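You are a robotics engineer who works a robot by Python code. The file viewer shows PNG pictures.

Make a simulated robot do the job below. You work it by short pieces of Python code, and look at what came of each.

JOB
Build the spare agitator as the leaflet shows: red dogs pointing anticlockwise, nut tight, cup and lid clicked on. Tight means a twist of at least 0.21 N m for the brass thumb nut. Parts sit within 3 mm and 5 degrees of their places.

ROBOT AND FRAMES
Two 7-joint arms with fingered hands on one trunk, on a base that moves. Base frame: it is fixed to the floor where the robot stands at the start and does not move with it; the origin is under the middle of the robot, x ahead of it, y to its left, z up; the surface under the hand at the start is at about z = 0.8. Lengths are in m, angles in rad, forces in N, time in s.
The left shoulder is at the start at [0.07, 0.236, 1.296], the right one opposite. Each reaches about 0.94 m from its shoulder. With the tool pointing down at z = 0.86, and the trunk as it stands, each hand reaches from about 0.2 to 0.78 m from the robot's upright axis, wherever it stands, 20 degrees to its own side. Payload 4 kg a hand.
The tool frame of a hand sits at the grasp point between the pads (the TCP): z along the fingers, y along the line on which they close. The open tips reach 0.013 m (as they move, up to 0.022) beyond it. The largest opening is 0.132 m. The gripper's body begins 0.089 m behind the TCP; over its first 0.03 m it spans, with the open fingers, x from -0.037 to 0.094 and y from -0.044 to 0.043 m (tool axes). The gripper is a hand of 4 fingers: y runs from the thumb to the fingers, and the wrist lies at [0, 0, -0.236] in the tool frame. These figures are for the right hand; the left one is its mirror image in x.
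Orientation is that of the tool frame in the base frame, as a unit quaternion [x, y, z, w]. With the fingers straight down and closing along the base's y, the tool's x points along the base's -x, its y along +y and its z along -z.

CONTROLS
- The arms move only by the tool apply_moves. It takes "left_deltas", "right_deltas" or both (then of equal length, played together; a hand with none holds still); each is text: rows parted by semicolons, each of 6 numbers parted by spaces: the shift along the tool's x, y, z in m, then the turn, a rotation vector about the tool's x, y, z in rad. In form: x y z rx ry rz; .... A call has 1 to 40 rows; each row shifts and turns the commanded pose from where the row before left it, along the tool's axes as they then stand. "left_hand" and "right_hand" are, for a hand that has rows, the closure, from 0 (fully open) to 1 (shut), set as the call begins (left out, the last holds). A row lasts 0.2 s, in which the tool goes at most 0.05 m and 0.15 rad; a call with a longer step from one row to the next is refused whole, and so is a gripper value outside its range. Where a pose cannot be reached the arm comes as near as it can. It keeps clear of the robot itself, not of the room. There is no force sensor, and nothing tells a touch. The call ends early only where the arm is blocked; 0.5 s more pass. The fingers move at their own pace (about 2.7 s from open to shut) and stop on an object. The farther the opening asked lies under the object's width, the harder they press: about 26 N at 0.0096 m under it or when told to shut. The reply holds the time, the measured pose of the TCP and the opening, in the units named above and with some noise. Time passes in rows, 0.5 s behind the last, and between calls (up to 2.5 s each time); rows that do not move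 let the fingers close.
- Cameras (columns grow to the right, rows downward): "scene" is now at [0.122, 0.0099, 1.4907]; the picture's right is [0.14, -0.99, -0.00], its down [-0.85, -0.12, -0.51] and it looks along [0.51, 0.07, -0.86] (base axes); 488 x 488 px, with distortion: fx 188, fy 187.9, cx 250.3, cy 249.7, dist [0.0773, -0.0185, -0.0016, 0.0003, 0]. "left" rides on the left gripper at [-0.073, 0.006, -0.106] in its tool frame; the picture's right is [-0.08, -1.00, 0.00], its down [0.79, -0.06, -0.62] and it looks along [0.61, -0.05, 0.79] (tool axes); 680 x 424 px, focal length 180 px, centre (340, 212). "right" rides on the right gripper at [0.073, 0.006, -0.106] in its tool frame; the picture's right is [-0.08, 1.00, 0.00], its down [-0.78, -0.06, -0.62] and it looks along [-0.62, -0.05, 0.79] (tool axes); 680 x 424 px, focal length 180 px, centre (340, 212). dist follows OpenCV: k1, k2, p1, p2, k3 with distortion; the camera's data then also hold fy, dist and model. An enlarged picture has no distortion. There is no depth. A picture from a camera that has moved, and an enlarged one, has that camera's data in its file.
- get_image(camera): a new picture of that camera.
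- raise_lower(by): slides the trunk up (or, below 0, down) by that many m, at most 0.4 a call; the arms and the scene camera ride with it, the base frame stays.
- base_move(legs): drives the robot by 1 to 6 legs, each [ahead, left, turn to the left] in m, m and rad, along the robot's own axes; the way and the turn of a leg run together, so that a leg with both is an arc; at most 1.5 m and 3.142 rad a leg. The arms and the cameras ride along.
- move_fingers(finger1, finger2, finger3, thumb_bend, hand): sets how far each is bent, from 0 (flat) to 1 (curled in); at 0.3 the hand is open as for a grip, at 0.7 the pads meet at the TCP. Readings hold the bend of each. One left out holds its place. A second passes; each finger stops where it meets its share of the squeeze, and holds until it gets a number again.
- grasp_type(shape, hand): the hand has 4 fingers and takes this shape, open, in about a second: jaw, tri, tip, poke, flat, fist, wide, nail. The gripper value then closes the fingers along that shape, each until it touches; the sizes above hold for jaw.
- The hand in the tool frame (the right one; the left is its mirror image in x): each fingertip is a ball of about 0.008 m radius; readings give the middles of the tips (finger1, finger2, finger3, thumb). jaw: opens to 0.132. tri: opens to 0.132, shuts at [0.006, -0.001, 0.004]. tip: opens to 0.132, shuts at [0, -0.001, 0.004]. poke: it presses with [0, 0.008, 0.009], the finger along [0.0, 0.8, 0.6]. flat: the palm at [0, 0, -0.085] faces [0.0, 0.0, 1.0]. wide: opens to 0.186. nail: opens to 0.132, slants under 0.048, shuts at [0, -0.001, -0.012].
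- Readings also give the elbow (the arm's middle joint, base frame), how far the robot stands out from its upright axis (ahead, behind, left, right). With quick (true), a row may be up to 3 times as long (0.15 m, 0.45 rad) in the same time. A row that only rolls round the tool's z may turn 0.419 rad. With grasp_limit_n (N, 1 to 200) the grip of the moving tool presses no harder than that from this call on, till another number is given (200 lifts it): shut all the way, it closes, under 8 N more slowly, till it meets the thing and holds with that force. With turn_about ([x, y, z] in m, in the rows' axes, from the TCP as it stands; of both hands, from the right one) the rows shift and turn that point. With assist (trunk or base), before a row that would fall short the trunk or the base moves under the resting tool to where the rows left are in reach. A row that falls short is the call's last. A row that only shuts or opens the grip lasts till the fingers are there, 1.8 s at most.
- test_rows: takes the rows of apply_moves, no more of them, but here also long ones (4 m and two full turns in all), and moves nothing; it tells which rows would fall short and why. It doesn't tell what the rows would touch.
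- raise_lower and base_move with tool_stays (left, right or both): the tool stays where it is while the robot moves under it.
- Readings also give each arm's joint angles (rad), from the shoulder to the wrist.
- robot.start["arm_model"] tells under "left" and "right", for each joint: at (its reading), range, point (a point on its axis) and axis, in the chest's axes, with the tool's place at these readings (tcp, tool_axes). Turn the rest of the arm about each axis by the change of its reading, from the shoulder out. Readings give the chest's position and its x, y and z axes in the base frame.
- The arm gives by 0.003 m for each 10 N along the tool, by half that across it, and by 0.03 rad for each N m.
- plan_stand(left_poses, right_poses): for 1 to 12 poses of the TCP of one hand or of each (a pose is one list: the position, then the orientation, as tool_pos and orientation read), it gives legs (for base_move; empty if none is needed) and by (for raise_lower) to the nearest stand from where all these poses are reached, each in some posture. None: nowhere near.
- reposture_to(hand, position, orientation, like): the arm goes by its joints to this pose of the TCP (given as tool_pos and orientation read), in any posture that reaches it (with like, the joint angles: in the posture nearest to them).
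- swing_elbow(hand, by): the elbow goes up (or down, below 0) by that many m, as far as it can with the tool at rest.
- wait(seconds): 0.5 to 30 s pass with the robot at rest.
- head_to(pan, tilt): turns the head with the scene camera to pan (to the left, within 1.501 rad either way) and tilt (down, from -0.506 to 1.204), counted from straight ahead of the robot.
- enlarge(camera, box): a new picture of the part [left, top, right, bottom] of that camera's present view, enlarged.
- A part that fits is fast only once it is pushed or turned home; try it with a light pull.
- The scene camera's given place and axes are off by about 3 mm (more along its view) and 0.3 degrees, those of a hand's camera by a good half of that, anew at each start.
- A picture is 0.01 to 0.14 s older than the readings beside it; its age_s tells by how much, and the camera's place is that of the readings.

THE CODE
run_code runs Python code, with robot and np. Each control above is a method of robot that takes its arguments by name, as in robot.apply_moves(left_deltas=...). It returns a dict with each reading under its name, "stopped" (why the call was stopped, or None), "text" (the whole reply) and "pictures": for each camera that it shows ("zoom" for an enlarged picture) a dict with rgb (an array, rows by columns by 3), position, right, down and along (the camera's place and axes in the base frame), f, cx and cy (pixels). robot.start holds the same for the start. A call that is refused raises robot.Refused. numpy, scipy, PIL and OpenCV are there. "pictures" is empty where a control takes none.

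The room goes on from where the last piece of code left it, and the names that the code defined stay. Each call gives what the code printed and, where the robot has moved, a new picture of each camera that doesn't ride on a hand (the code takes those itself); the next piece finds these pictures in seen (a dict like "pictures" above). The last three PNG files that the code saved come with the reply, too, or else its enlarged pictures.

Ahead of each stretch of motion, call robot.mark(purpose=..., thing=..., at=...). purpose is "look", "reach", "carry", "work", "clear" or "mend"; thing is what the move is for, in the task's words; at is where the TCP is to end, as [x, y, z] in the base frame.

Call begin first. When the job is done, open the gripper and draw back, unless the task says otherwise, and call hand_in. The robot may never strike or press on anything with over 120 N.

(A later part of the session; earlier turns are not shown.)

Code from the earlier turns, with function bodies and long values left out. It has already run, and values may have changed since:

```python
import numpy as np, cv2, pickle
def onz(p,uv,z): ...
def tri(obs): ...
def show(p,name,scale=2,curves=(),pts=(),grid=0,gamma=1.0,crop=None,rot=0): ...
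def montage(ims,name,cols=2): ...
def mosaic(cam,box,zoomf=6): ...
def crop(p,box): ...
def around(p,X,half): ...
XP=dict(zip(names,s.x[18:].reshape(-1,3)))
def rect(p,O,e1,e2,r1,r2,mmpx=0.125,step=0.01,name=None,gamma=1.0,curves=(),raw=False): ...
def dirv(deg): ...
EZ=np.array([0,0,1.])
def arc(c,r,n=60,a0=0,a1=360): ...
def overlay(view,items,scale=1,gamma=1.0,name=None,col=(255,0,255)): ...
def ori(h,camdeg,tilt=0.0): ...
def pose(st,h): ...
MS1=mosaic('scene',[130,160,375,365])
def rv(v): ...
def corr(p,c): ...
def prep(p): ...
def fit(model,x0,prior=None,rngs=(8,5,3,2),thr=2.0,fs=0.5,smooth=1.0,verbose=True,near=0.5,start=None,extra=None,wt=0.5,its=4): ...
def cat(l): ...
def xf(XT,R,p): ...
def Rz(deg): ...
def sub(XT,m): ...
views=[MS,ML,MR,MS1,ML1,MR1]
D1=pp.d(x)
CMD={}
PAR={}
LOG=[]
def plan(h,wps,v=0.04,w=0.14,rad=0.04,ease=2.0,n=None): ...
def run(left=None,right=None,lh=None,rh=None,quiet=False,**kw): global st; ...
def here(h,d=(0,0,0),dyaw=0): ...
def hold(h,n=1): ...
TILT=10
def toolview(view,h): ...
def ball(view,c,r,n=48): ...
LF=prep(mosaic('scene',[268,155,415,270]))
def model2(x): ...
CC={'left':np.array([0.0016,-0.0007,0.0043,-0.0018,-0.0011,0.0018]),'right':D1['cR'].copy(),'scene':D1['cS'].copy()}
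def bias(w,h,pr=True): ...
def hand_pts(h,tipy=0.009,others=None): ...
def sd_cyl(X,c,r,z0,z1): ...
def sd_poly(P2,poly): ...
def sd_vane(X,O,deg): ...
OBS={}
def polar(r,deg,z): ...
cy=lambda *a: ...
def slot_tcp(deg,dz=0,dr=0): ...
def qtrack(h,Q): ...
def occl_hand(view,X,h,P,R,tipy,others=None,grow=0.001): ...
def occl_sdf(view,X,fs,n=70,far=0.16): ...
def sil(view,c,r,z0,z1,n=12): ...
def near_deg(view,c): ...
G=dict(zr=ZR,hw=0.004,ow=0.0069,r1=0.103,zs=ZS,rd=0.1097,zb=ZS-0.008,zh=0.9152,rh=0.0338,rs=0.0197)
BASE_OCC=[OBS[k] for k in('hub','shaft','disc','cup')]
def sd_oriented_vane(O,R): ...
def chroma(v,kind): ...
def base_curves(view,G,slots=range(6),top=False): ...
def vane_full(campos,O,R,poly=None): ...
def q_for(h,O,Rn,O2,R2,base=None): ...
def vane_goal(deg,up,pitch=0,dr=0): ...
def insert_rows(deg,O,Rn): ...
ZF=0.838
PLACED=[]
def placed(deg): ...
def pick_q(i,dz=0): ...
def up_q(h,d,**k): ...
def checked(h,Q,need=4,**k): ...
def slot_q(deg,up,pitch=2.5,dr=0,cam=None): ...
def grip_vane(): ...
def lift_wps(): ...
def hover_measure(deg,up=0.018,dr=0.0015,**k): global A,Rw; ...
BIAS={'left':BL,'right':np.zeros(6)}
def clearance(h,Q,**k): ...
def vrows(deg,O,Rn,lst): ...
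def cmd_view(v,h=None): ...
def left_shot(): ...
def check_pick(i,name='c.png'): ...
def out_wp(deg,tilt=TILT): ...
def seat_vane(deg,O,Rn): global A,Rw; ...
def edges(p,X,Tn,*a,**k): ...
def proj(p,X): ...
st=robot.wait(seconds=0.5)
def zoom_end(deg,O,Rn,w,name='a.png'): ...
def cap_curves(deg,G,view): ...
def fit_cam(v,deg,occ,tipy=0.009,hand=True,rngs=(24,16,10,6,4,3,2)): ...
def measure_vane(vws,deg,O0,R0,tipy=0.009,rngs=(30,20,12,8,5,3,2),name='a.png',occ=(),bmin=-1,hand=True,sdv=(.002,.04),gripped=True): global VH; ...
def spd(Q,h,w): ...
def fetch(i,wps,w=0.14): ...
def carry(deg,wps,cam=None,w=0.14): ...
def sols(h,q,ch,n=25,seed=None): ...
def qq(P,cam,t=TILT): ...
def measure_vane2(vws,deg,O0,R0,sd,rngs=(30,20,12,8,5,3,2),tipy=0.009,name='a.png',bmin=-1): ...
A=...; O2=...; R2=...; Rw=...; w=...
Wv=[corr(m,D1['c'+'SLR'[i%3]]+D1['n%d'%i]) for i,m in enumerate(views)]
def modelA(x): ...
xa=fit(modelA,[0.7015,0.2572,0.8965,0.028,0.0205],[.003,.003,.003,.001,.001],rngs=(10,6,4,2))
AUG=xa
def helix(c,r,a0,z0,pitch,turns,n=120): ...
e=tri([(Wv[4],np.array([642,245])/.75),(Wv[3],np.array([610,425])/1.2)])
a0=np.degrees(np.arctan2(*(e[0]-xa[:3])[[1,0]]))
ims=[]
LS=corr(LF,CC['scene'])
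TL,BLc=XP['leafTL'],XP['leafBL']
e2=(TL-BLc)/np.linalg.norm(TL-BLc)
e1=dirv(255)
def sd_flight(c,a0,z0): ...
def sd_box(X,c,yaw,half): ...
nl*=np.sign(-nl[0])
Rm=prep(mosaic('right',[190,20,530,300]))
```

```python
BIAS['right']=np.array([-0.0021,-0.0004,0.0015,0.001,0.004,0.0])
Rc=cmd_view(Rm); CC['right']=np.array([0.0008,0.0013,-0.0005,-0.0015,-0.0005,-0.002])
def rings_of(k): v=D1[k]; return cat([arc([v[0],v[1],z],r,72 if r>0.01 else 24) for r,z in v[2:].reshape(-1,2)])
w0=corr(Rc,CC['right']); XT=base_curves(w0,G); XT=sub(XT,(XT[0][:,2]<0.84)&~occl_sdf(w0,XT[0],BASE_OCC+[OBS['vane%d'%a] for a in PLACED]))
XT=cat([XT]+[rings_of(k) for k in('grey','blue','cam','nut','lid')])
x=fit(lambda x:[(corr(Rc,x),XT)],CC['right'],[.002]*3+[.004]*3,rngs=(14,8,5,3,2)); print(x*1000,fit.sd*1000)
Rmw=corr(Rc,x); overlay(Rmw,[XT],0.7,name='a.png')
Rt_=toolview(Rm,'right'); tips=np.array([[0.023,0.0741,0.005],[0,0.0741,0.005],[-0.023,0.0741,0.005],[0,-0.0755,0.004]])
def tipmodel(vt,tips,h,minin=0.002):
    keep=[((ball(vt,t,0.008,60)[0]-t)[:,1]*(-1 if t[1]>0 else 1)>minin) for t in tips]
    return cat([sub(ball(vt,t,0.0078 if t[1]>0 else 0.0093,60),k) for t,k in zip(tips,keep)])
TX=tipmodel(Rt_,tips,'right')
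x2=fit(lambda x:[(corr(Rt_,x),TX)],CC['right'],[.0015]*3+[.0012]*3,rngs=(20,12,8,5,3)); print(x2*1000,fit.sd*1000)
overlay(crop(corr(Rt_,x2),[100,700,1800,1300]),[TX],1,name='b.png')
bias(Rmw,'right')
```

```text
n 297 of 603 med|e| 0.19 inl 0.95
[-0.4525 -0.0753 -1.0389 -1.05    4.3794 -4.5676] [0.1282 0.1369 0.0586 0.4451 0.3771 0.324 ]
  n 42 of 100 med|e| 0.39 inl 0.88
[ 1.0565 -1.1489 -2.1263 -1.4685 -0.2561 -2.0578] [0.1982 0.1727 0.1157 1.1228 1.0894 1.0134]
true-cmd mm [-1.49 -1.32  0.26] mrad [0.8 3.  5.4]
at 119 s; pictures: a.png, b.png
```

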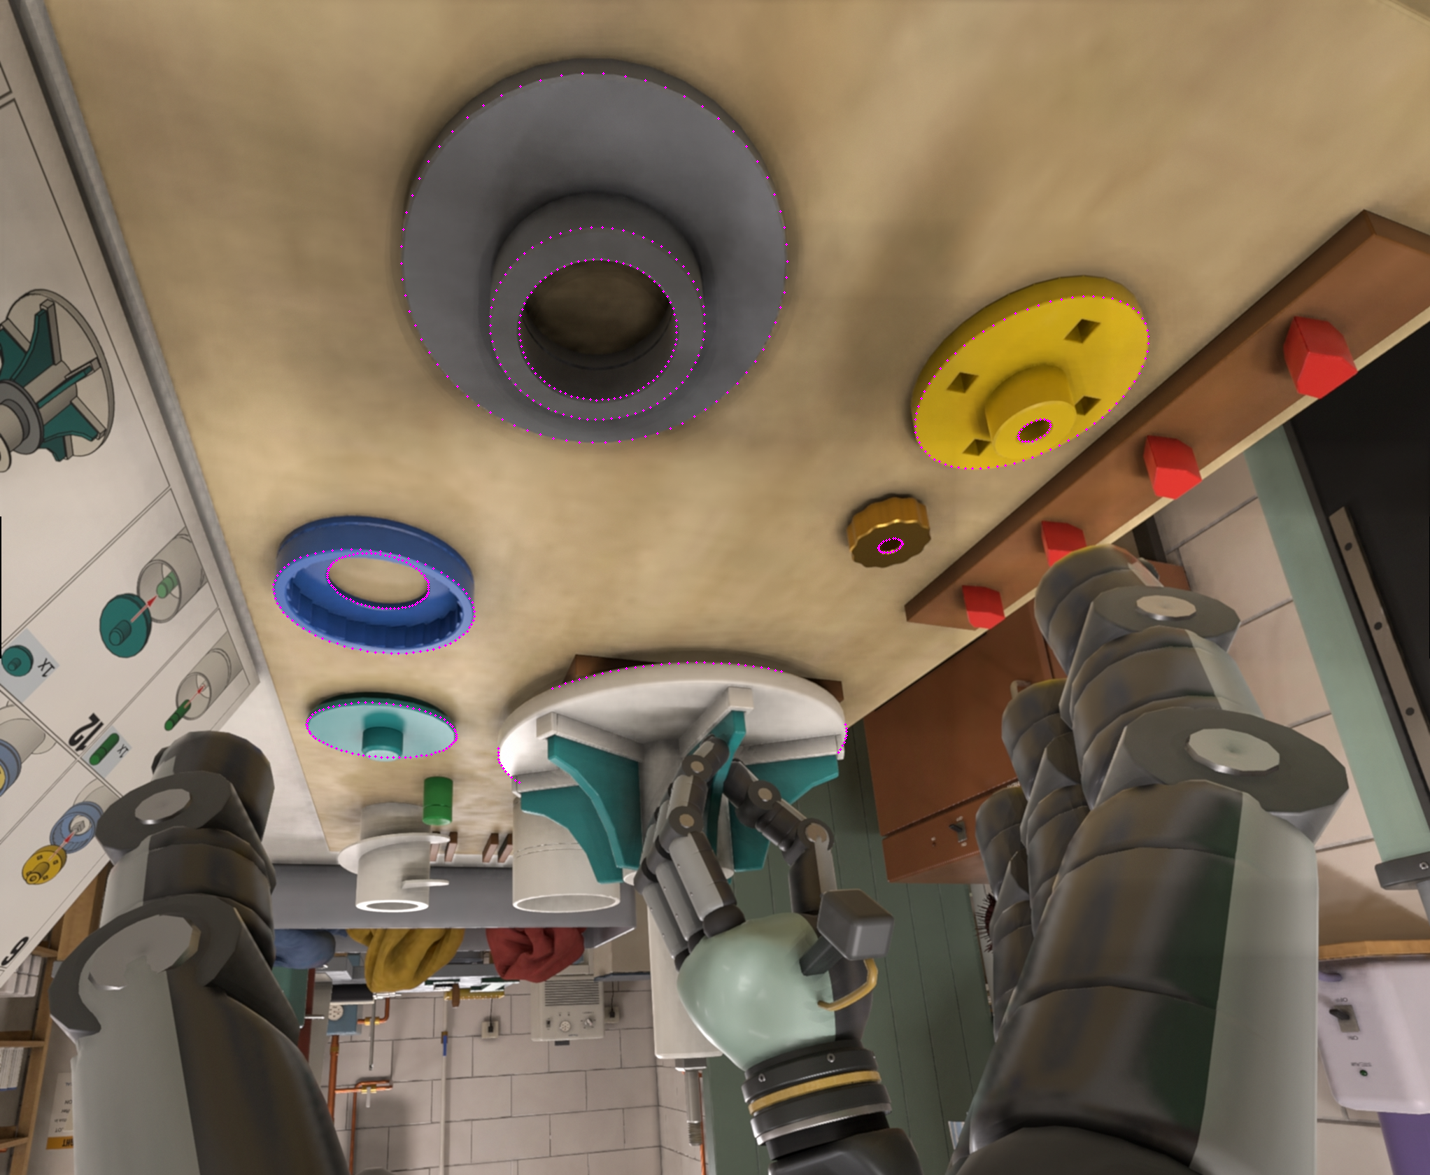

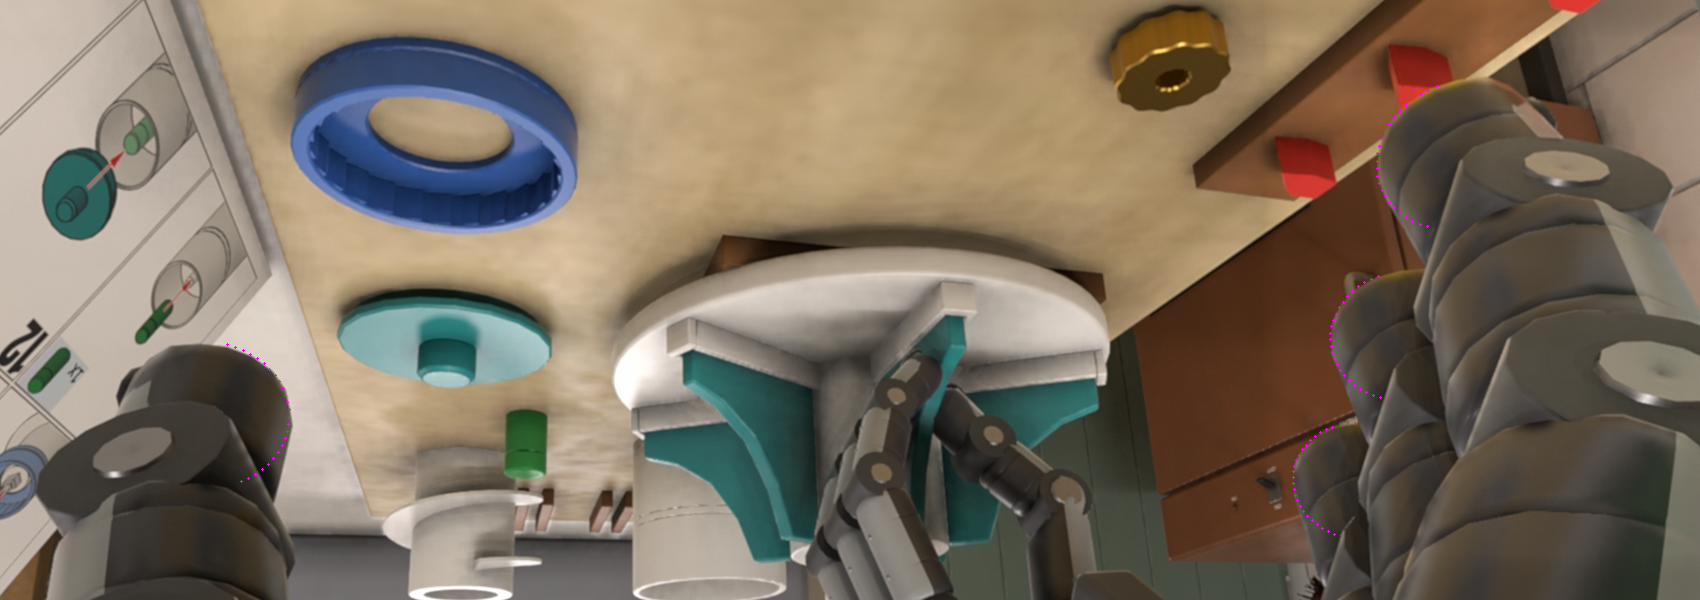

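```python
CC['right']=np.array([0.00105,-0.0005,-0.0018,-0.0015,-0.0002,-0.002])
BIAS['right']=bias(Rmw,'right')
Q1=np.vstack([hold('left',2),plan('left',[np.r_[PAR['left'][:3]+dirv(255)*0.022+EZ*0.075,-105,TILT,PAR['left'][5:]*0.5]],v=0.03,ease=1.5)])
checked('left',Q1,need=1.5,tipy=0.021,skip=('board',))
robot.mark(purpose='clear',thing='last vane',at=list(Q1[-1][:3]))
run(left=Q1,lh=0.81)
st=robot.grasp_type(shape='tip',hand='right'); print(st['right_fingertips'],st['right_bend'],st['right_grip_width'])
AH=np.array([AUG[0],AUG[1],1.06])
QL=plan('left',[[*polar(0.125,-60,1.0),-70,8],[*polar(0.17,0,1.05),-15,3],[*AH,25,0]],v=0.04)
checked('left',QL,tipy=0.06)
GR=np.r_[D1['grey'][:2],0]
def rq(P,cam,tilt,h='right'): return np.r_[np.asarray(P)-BIAS[h][:3],cam,tilt,-BIAS[h][3:]]
QR=plan('right',[rq(GR+EZ*0.852,275,38)],v=0.02)
checked('right',np.vstack([QR,[rq(GR+EZ*0.8325,275,38)]]),need=-5,tipy=0.047,others=0.102)
clearance('right',[rq(GR+EZ*0.8325,275,38)],tipy=0.047,others=0.102,top=8)
```

```text
true-cmd mm [-1.19  0.46  1.58] mrad [0.8 2.9 5.1]
  clear: [(np.float64(7.3), 'hub', 'row0', '[23, 21, 5]'), (np.float64(8.4), 'vane255', 'row0', '[0, -22, 4]'), (np.float64(12.1), 'vane-45', 'row0', '[23, 39, -16]'), (np.float64(21.3), 'shaft', 'row0', '[23, 21, 5]')]
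left t 122.0 pos [ 0.4558 -0.006   0.9523] err mm [-2.6 -1.9  2.8] mrad [ 5.9 -2.9  5.7] grip 0.0221 q [ 2.   -0.14 -2.08  1.99 -1.13  0.19 -2.92] chest z 1.2954
[[0.0226, 0.1013, -0.0106], [-0.0003, 0.0742, 0.0045], [-0.0225, 0.1007, -0.0106], [0.0004, -0.0758, 0.0034]] [0.03, 0.3, 0.04, 0.28] 0.132
  clear: [(np.float64(52.5), 'vane-45', 'row0', '[23, 60, 5]'), (np.float64(58.0), 'stud', 'row0.5', '[41, 0, -108]'), (np.float64(60.6), 'shaft', 'row0', '[41, 0, -108]'), (np.float64(62.8), 'hub', 'row0', '[23, 60, 5]')]
  clear: [(np.float64(-0.2), 'grey', 'row8', '[0, -48, 4]'), (np.float64(5.8), 'board', 'row8', '[23, 102, -10]'), (np.float64(10.2), 'greyboss', 'row8', '[0, -48, -2]'), (np.float64(25.7), 'cam', 'row8', '[-23, 102, -10]')]
  clear: [(np.float64(-0.2), 'grey', 'row0', '[0, -48, 4]'), (np.float64(5.8), 'board', 'row0', '[23, 102, -10]'), (np.float64(10.2), 'greyboss', 'row0', '[0, -48, -2]'), (np.float64(25.7), 'cam', 'row0', '[-23, 102, -10]'), (np.float64(26.0), 'camhub', 'row0', '[-23, 102, -10]'), (np.float64(38.1), 'shirt', 'row0', '[84, 6, -99]'), (np.float64(68.4), 'leaflet', 'row0', '[0, -48, 4]'), (np.float64(76.2), 'nut', 'row0', '[-23, 102, -10]')]
at 123 s; pictures: scene
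```

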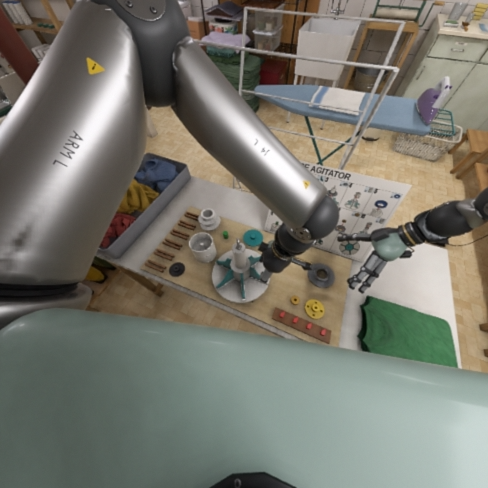

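```python
def pinch_q(h,Pb,cam,tilt,zb=0.0043):
    R=ori(h,cam,tilt); return rq(np.asarray(Pb)-R[:,2]*zb,cam,tilt,h)
QR=plan('right',[pinch_q('right',GR+EZ*0.846,275,38)],v=0.02)
robot.mark(purpose='reach',thing='grey collar (right hand); auger (left hand)',at=list(GR+EZ*0.832))
run(left=QL,right=QR,lh=0.38,rh=0.44); print(st['right_fingertips'])
Rm=cmd_view(prep(mosaic('right',[200,40,500,320]))); 
XT=cat([rings_of(k) for k in('grey','blue','cam')]); w0=corr(Rm,CC['right']); XT=sub(XT,~occl_hand(w0,XT[0],'right',*pose(st,'right'),0.045,0.1))
x=fit(lambda x:[(corr(Rm,x),XT)],CC['right'],[.0015]*3+[.004]*3,rngs=(14,8,5,3,2)); Rmw=corr(Rm,x); bias(Rmw,'right')
overlay(Rmw,[XT],0.8,name='a.png')
Sm=prep(mosaic('scene',[190,200,300,310])); show(Sm,'b.png',2)
show(robot.get_image(camera='left')['pictures']['left'],'c.png',2)
```

```text
left t 127.2 pos [0.7002 0.2574 1.0615] err mm [-1.5 -0.3  1.5] mrad [-0.9  3.9  1.2] grip 0.0796 q [ 2.01  0.51 -2.13  1.34 -1.34  0.45 -1.93] chest z 1.2962
right t 127.2 pos [ 0.5208 -0.2228  0.8485] err mm [-3.1 -0.5  0.7] mrad [ 0.7  4.7 -0.7] grip 0.0747 q [ 1.51  1.1  -2.12  1.8  -0.61  0.39 -0.95] chest z 1.2962
[[0.0226, 0.1013, -0.0106], [-0.001, 0.0451, 0.0046], [-0.0234, 0.1034, -0.0123], [0.0004, -0.0468, 0.0041]]
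  n 109 of 288 med|e| 0.32 inl 0.97
true-cmd mm [-1.15  0.92  1.59] mrad [-0.4  7.6  5.3]
at 127 s; pictures: scene, a.png, b.png, c.png
```

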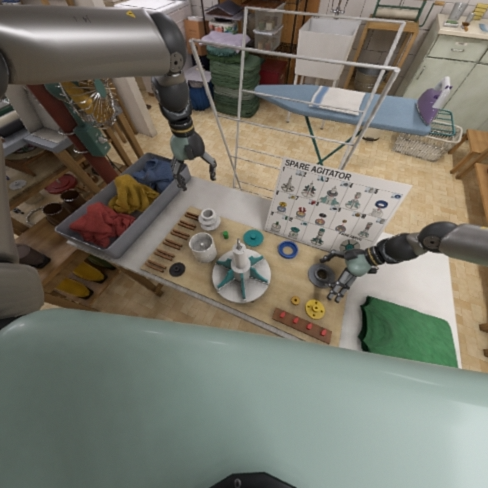

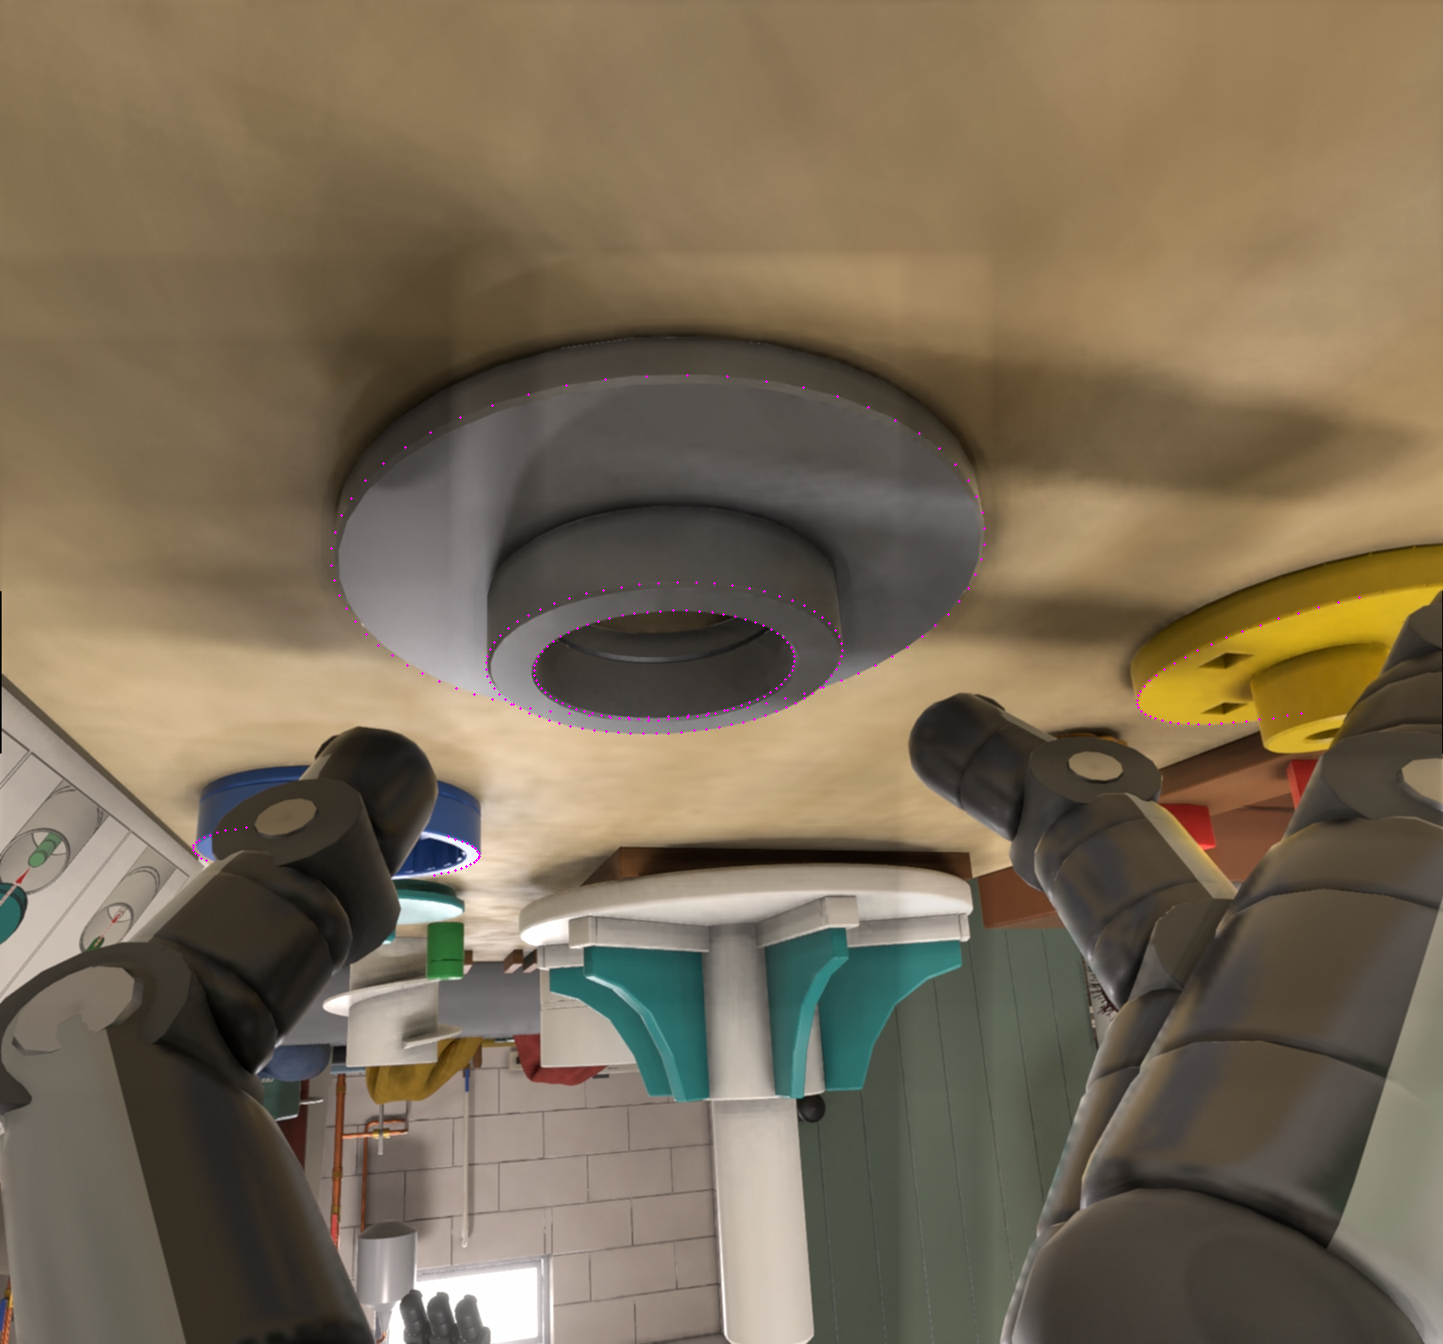

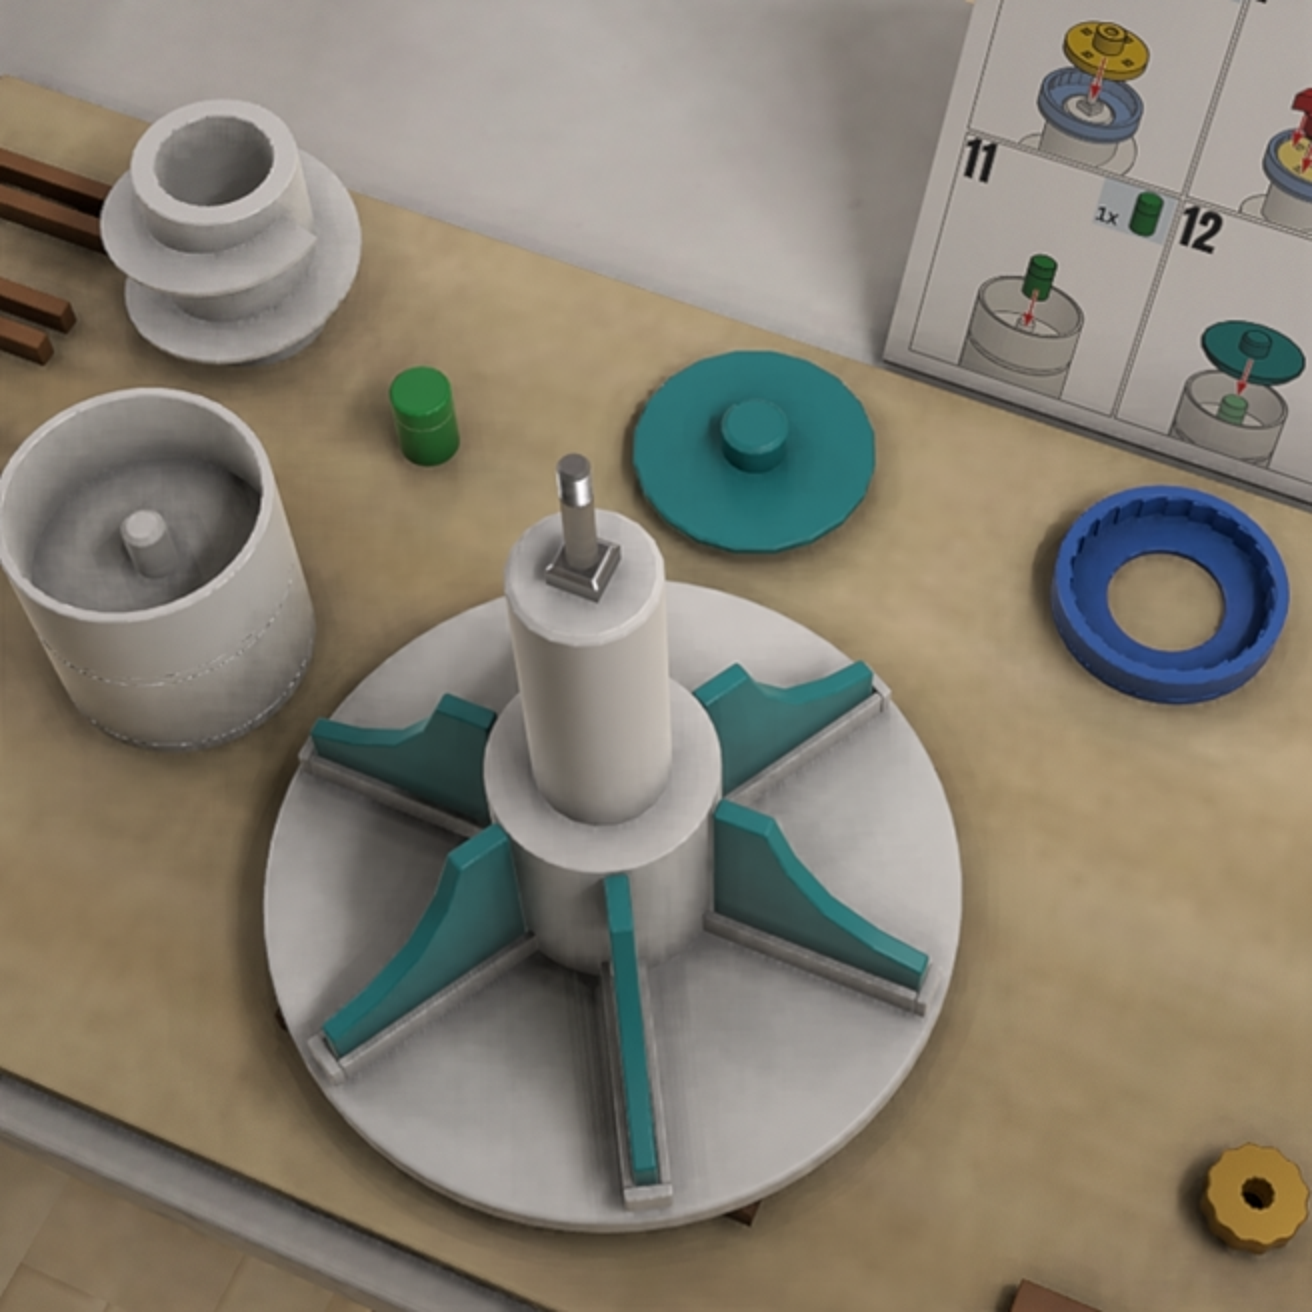

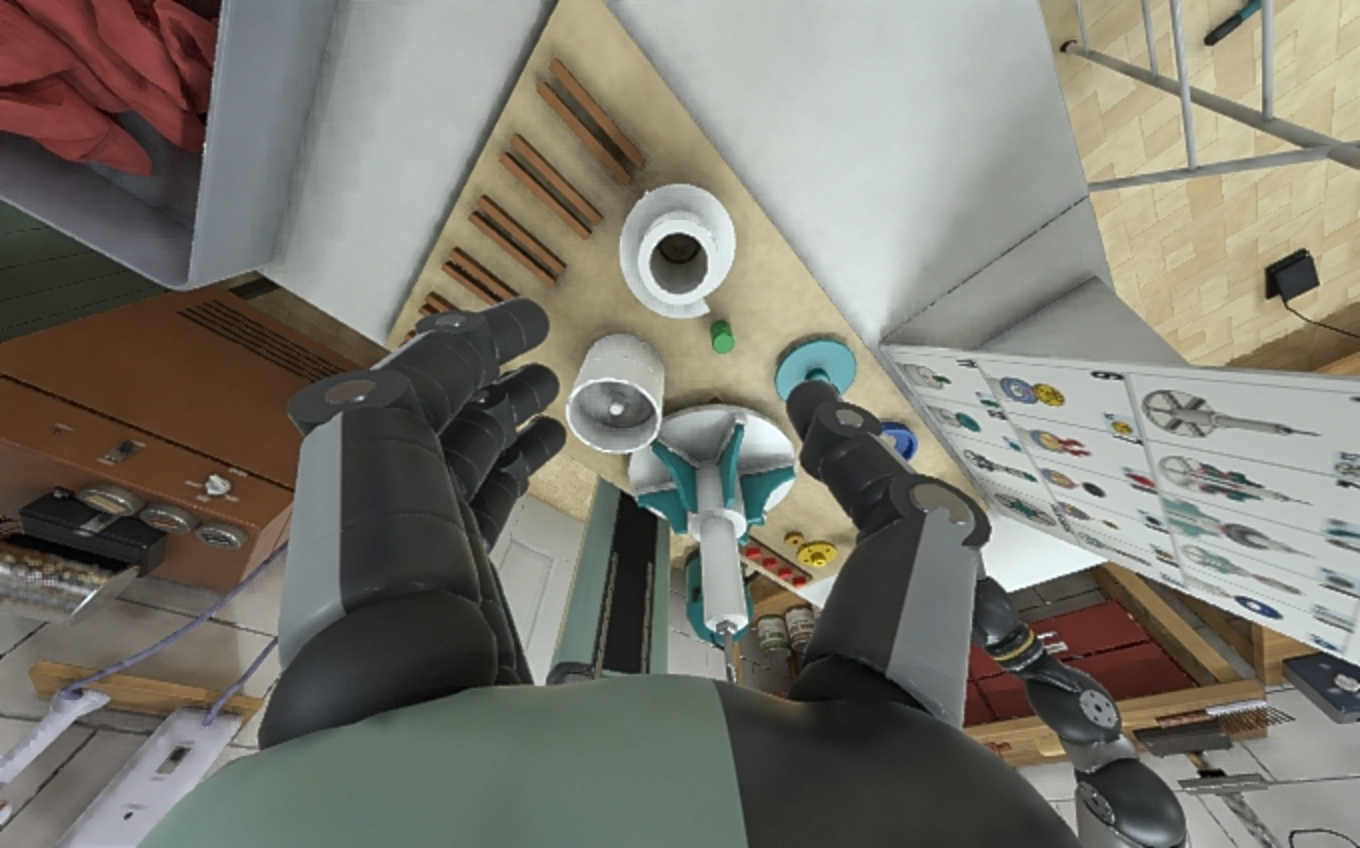

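```python
Rt_=toolview(Rm,'right'); tips=np.array([[0,0.0452,0.0048],[0,-0.0466,0.004]])
TX=tipmodel(Rt_,tips,'right',-0.001)
x2=fit(lambda x:[(corr(Rt_,x),TX)],CC['right'],[.001]*3+[.001]*3,rngs=(12,8,5,3)); print(x2*1000,fit.sd*1000)
a=overlay(crop(corr(Rt_,x2),[300,800,1400,1150]),[TX],1.5)
def collar_local(camL):
    nd=np.degrees(np.arctan2(camL[1],camL[0])); v=dict(position=camL); l=[]
    l+=[arc([0,0,0.0186],0.0279,60),arc([0,0,0.0186],0.0206,60),arc([0,0,0.0067],0.0499,70,nd+60,nd+300),arc([0,0,0.0067],0.0499,20,nd-60,nd+60),arc([0,0,0.0004],0.0499,30,nd-60,nd+60),arc([0,0,0.0067],0.0279,20,nd-70,nd+70),sil(v,np.zeros(3),0.0279,0.008,0.018,5)]
    XT=cat(l); return sub(XT,~occl_sdf(v,XT[0],[cy([0,0],0.0277,0,0.0184)])|(np.linalg.norm(XT[0][:,:2],axis=1)<0.021))
def fit_part(vws,local,O0,R0,sd,rngs=(14,8,5,3,2),hands=(),occ=(),kind=None,thr=2,verbose=True):
    items=[]
    for w in vws:
        L=local((w['position']-O0)@R0); X=xf(L,R0,O0)[0]; m=np.ones(len(X),bool)
        for h_,ty,ot in hands: m&=~occl_hand(w,X,h_,CMD[h_][0]+BIAS[h_][:3],CMD[h_][1],ty,ot)
        if occ: m&=~occl_sdf(w,X,occ)
        items.append((chroma(w,kind) if kind else w,sub(L,m)))
    ps=lambda x:(O0+x[:3],rv(x[3:])@R0)
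    def model(x): O,R=ps(x); return [(w,xf(L,R,O)) for w,L in items]
    x=fit(model,np.zeros(6),sd,rngs=rngs,thr=thr,smooth=1.2,verbose=verbose); fit_part.m=model(x)
    if verbose: print('  part d mm',(x[:3]*1000).round(2),'mrad',(x[3:]*1000).round(1),'sd',(fit.sd*1000).round(2))
    return ps(x)
CC['right']=x2.copy()
wR=corr(Rm,CC['right'])
O,R=fit_part([wR],collar_local,GR+EZ*0.8127,np.eye(3),[.002]*3+[.005,.005,1e-6])
b_=overlay(crop(wR,[350,350,1300,1000]),[fit_part.m[0][1]],1.5); montage([a,b_],'a.png',1)
```

```text
n 35 of 66 med|e| 0.17 inl 0.94
[ 1.2176 -1.3865 -1.754  -1.3677 -0.2102 -1.5998] [0.1486 0.1401 0.1283 0.9908 0.9874 0.7308]
  n 79 of 250 med|e| 0.27 inl 0.99
  part d mm [-0.32  1.61 -1.63] mrad [-0.4 -1.   0. ] sd [0.03 0.11 0.05 1.28 1.19 0.  ]
at 127 s; pictures: a.png
```

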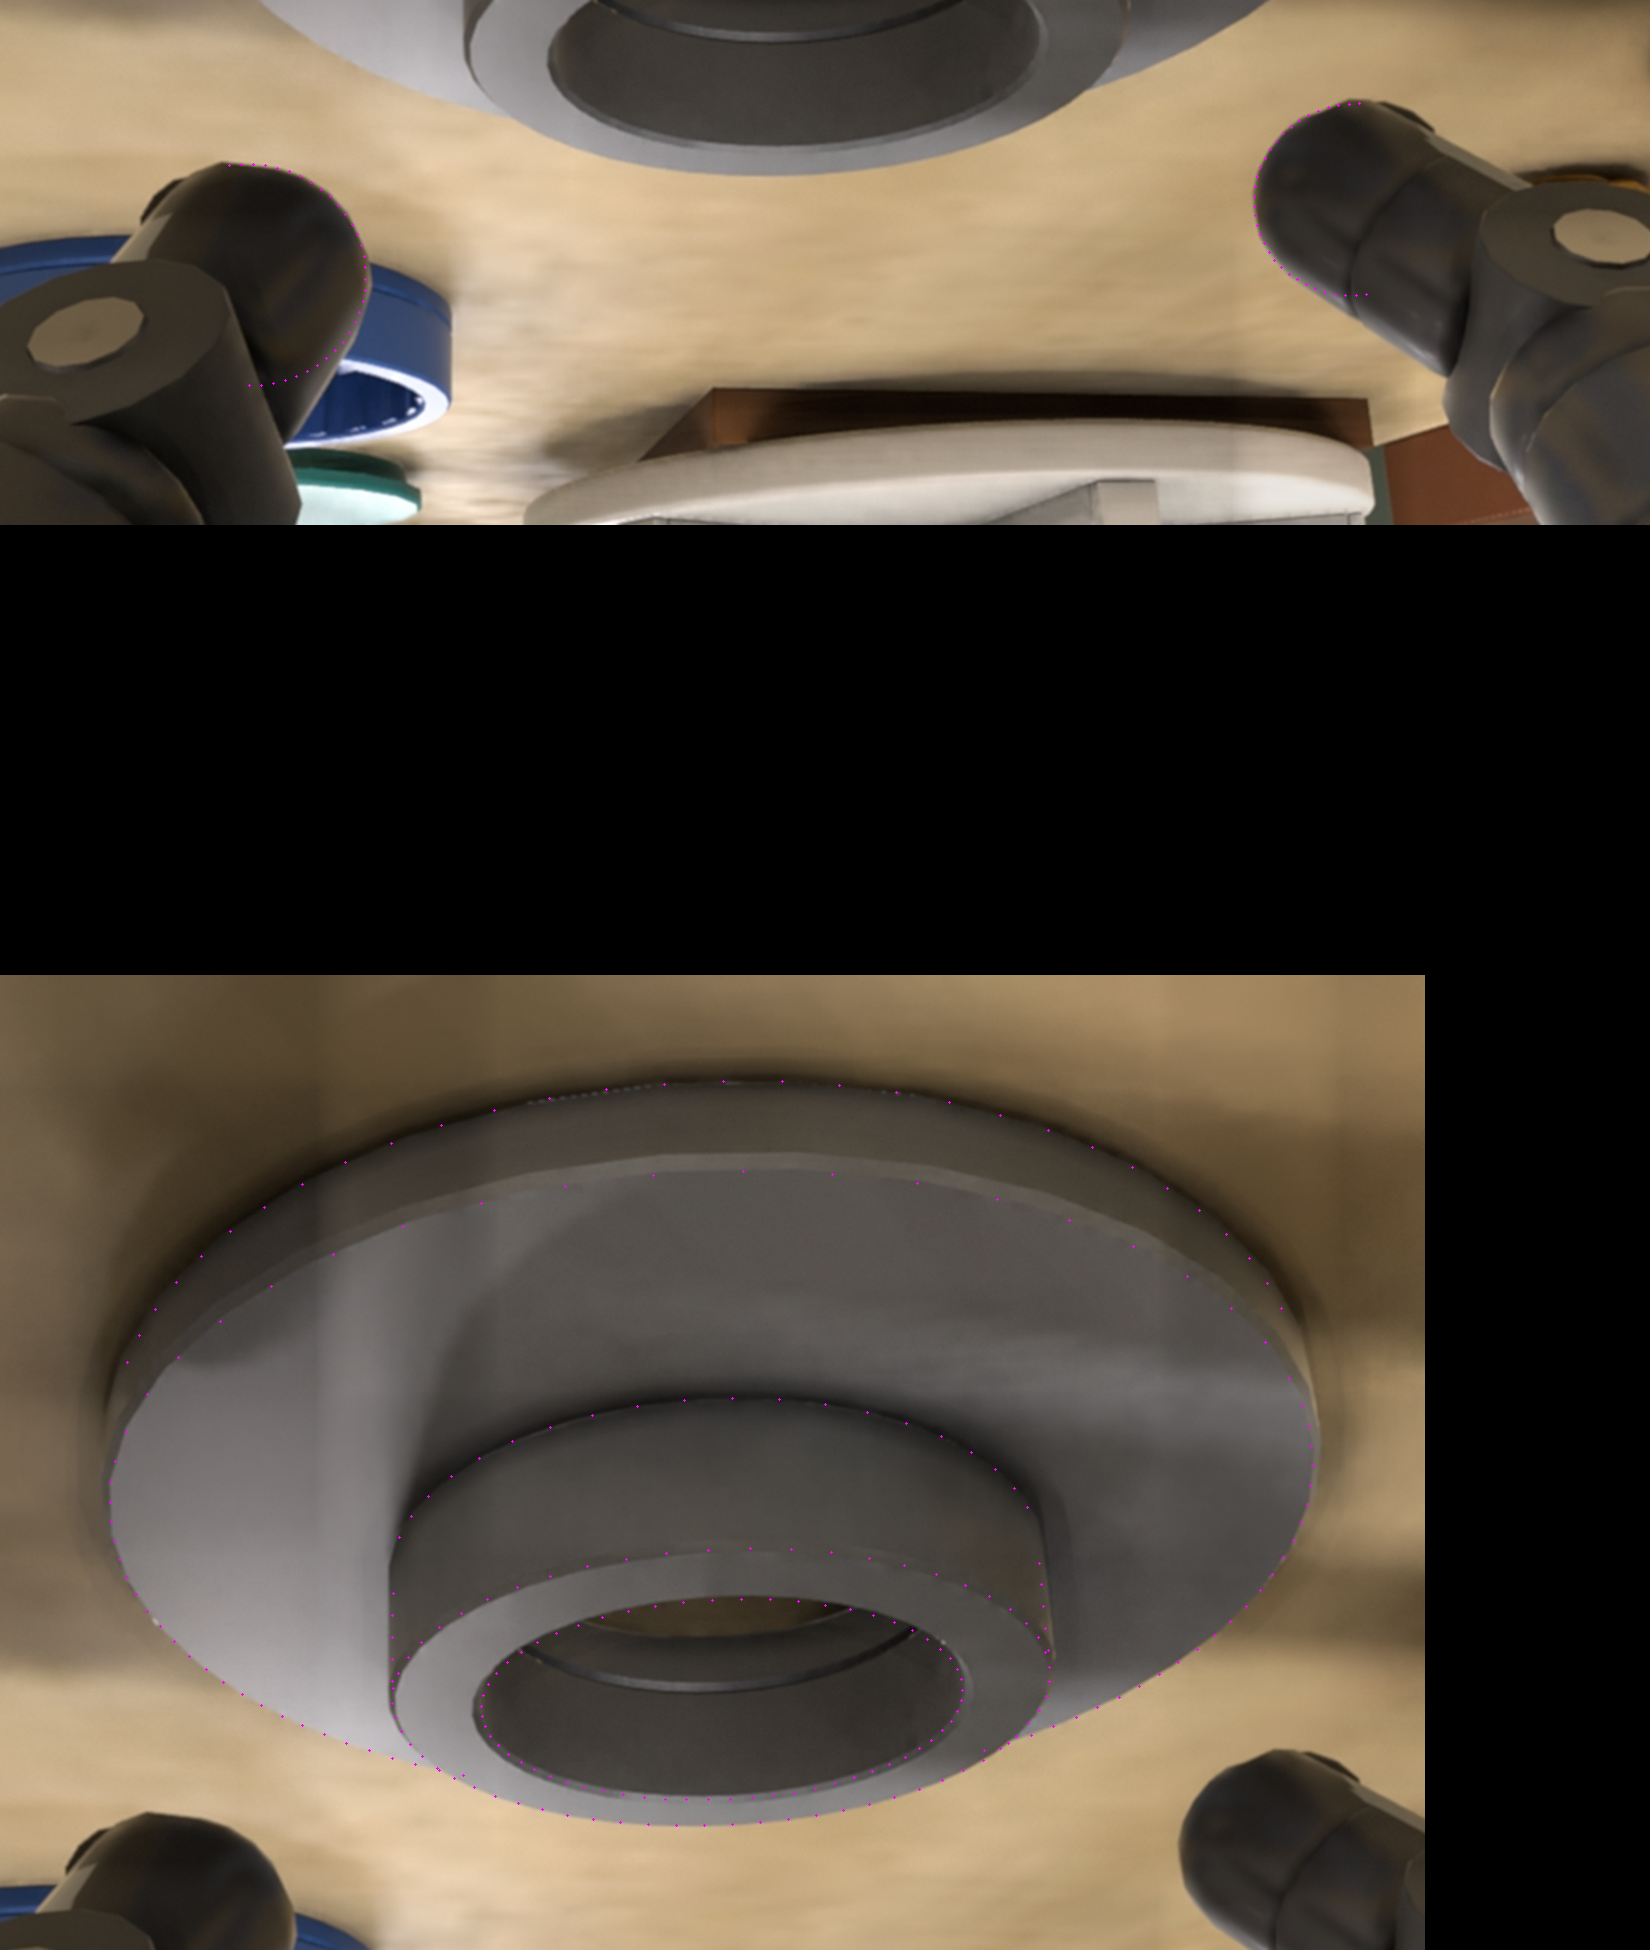

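```python
BIAS['right'][:3]+=[0.0003,-0.0008,0.0013]
run(right=plan('right',[pinch_q('right',GR+EZ*0.8283,275,38)],v=0.008))
run(right=hold('right',1),rh=1.0,grasp_limit_n=200); print(st['right_fingertips'],st['right_bend'])
Rm=cmd_view(prep(mosaic('right',[230,110,470,300]))); wR=corr(Rm,CC['right'])
O,R=fit_part([wR],collar_local,GR+EZ*0.8127,np.eye(3),[.002]*3+[.02,.02,1e-6],hands=[('right',0.035,0.1)])
overlay(wR,[fit_part.m[0][1]],1.1,name='a.png')
```

```text
right t 128.4 pos [ 0.5211 -0.2231  0.8304] err mm [-2.5 -1.6  1.6] mrad [1.9 7.9 3.4] grip 0.0746 q [ 1.46  1.07 -2.12  1.76 -0.58  0.39 -0.96] chest z 1.2963
right t 129.5 pos [ 0.5206 -0.2226  0.8305] err mm [-3.  -1.1  1.7] mrad [ 2.2 11.   3. ] grip 0.0687 q [ 1.46  1.07 -2.12  1.76 -0.58  0.4  -0.96] chest z 1.2954
[[0.0228, 0.1013, -0.0107], [-0.001, 0.0416, 0.0044], [-0.0234, 0.1034, -0.0123], [0.0005, -0.0452, 0.0034]] [0.02, 0.5, 0.01, 0.48]
  n 69 of 219 med|e| 0.18 inl 0.90
  part d mm [ 0.81 -0.24 -1.15] mrad [-2.8 -3.8  0. ] sd [0.04 0.12 0.04 1.23 1.16 0.  ]
at 130 s; pictures: scene, a.png
```

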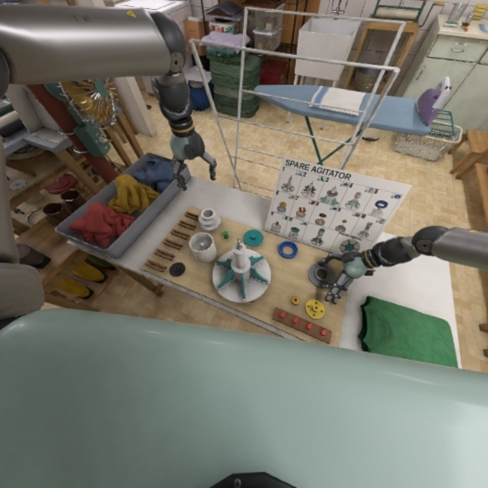

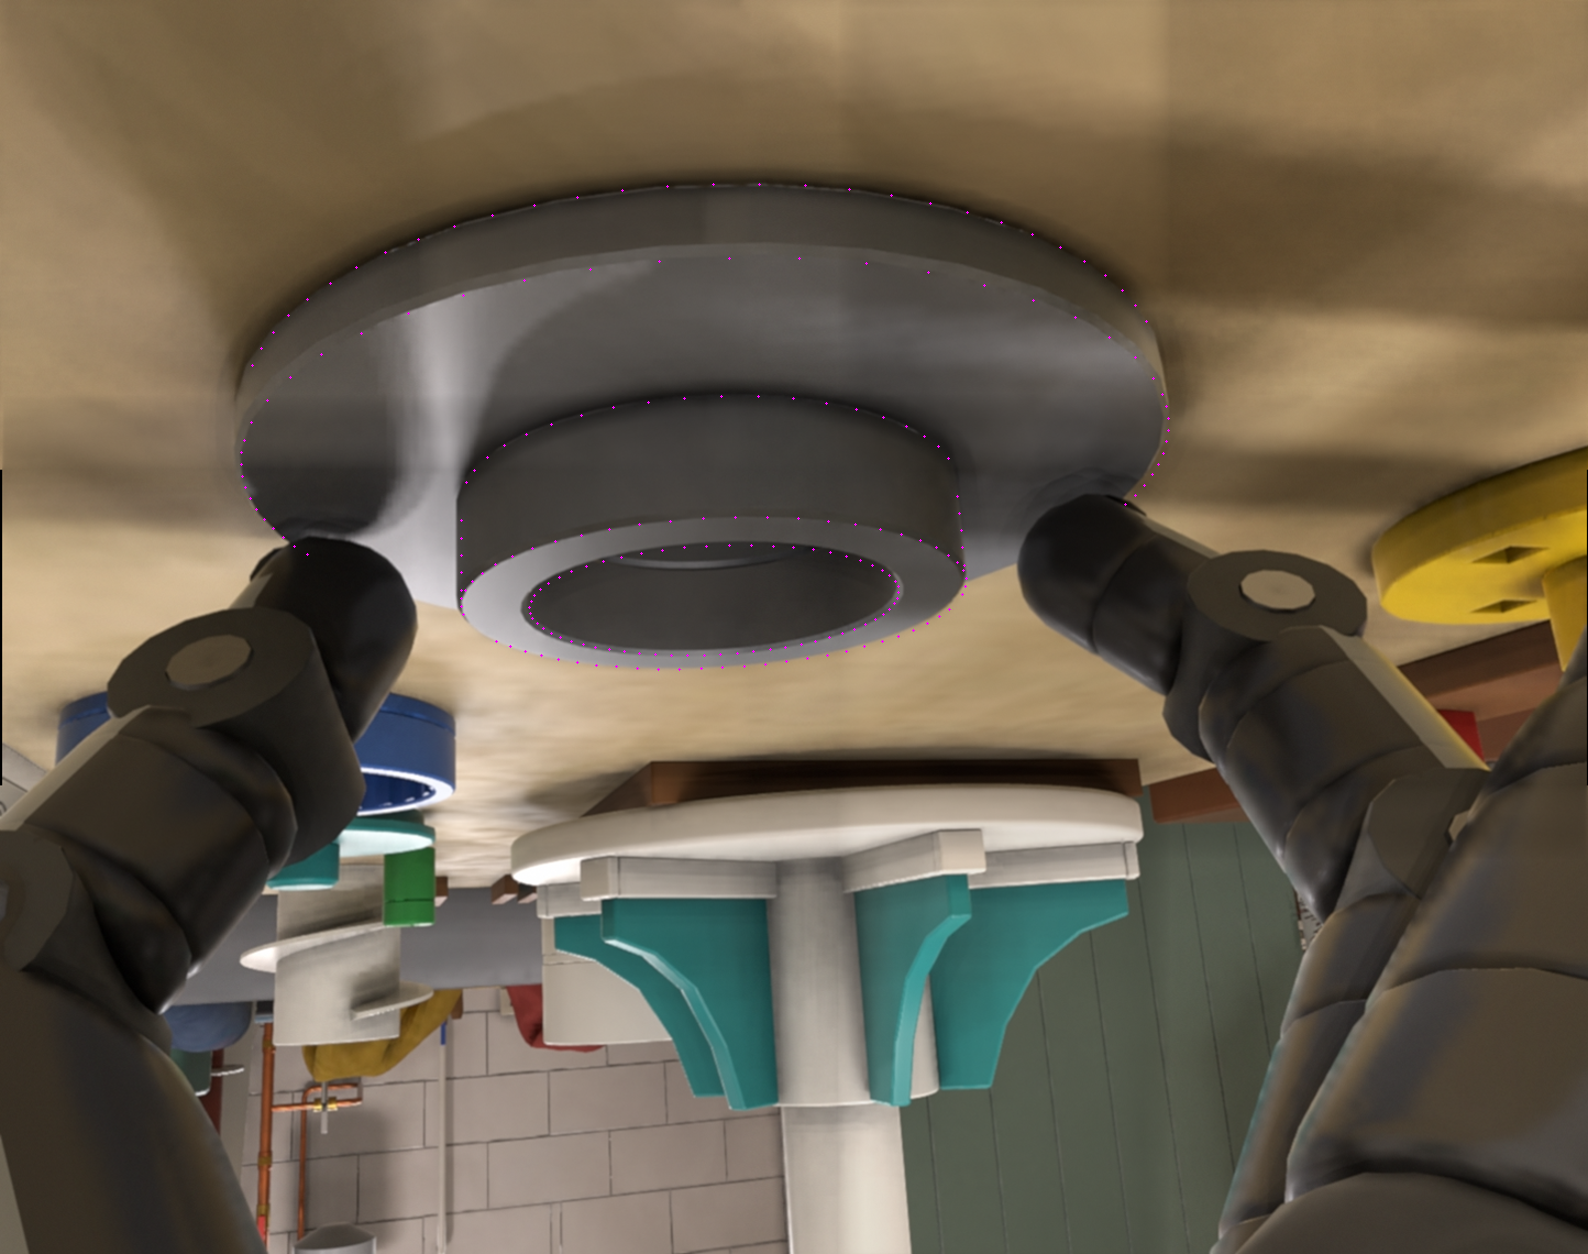

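```python
q=here('right',(0,0,0.0017))
run(right=[q,q,q],rh=1.0); print(st['right_fingertips'],st['right_bend'])
Rm=cmd_view(prep(mosaic('right',[230,110,470,300]))); wR=corr(Rm,CC['right'])
O,R=fit_part([wR],collar_local,GR+EZ*0.8127,np.eye(3),[.002]*3+[.02,.02,1e-6],hands=[('right',0.035,0.1)])
overlay(wR,[fit_part.m[0][1]],1.1,name='a.png')
```

```text
right t 130.7 pos [ 0.5197 -0.2229  0.8317] err mm [-3.9 -1.4  1.2] mrad [2.4 7.4 4.7] grip 0.0557 q [ 1.46  1.07 -2.12  1.76 -0.58  0.39 -0.96] chest z 1.2954
[[0.0228, 0.1013, -0.0107], [-0.0003, 0.0279, 0.0054], [-0.023, 0.1031, -0.0119], [0.0002, -0.0446, 0.0032]] [0.02, 0.58, 0.01, 0.49]
  n 49 of 221 med|e| 0.21 inl 0.96
  part d mm [ 3.11 -0.28 -0.39] mrad [-15.6   4.8  -0. ] sd [0.08 0.16 0.06 1.65 2.09 0.  ]
at 131 s; pictures: scene, a.png
```

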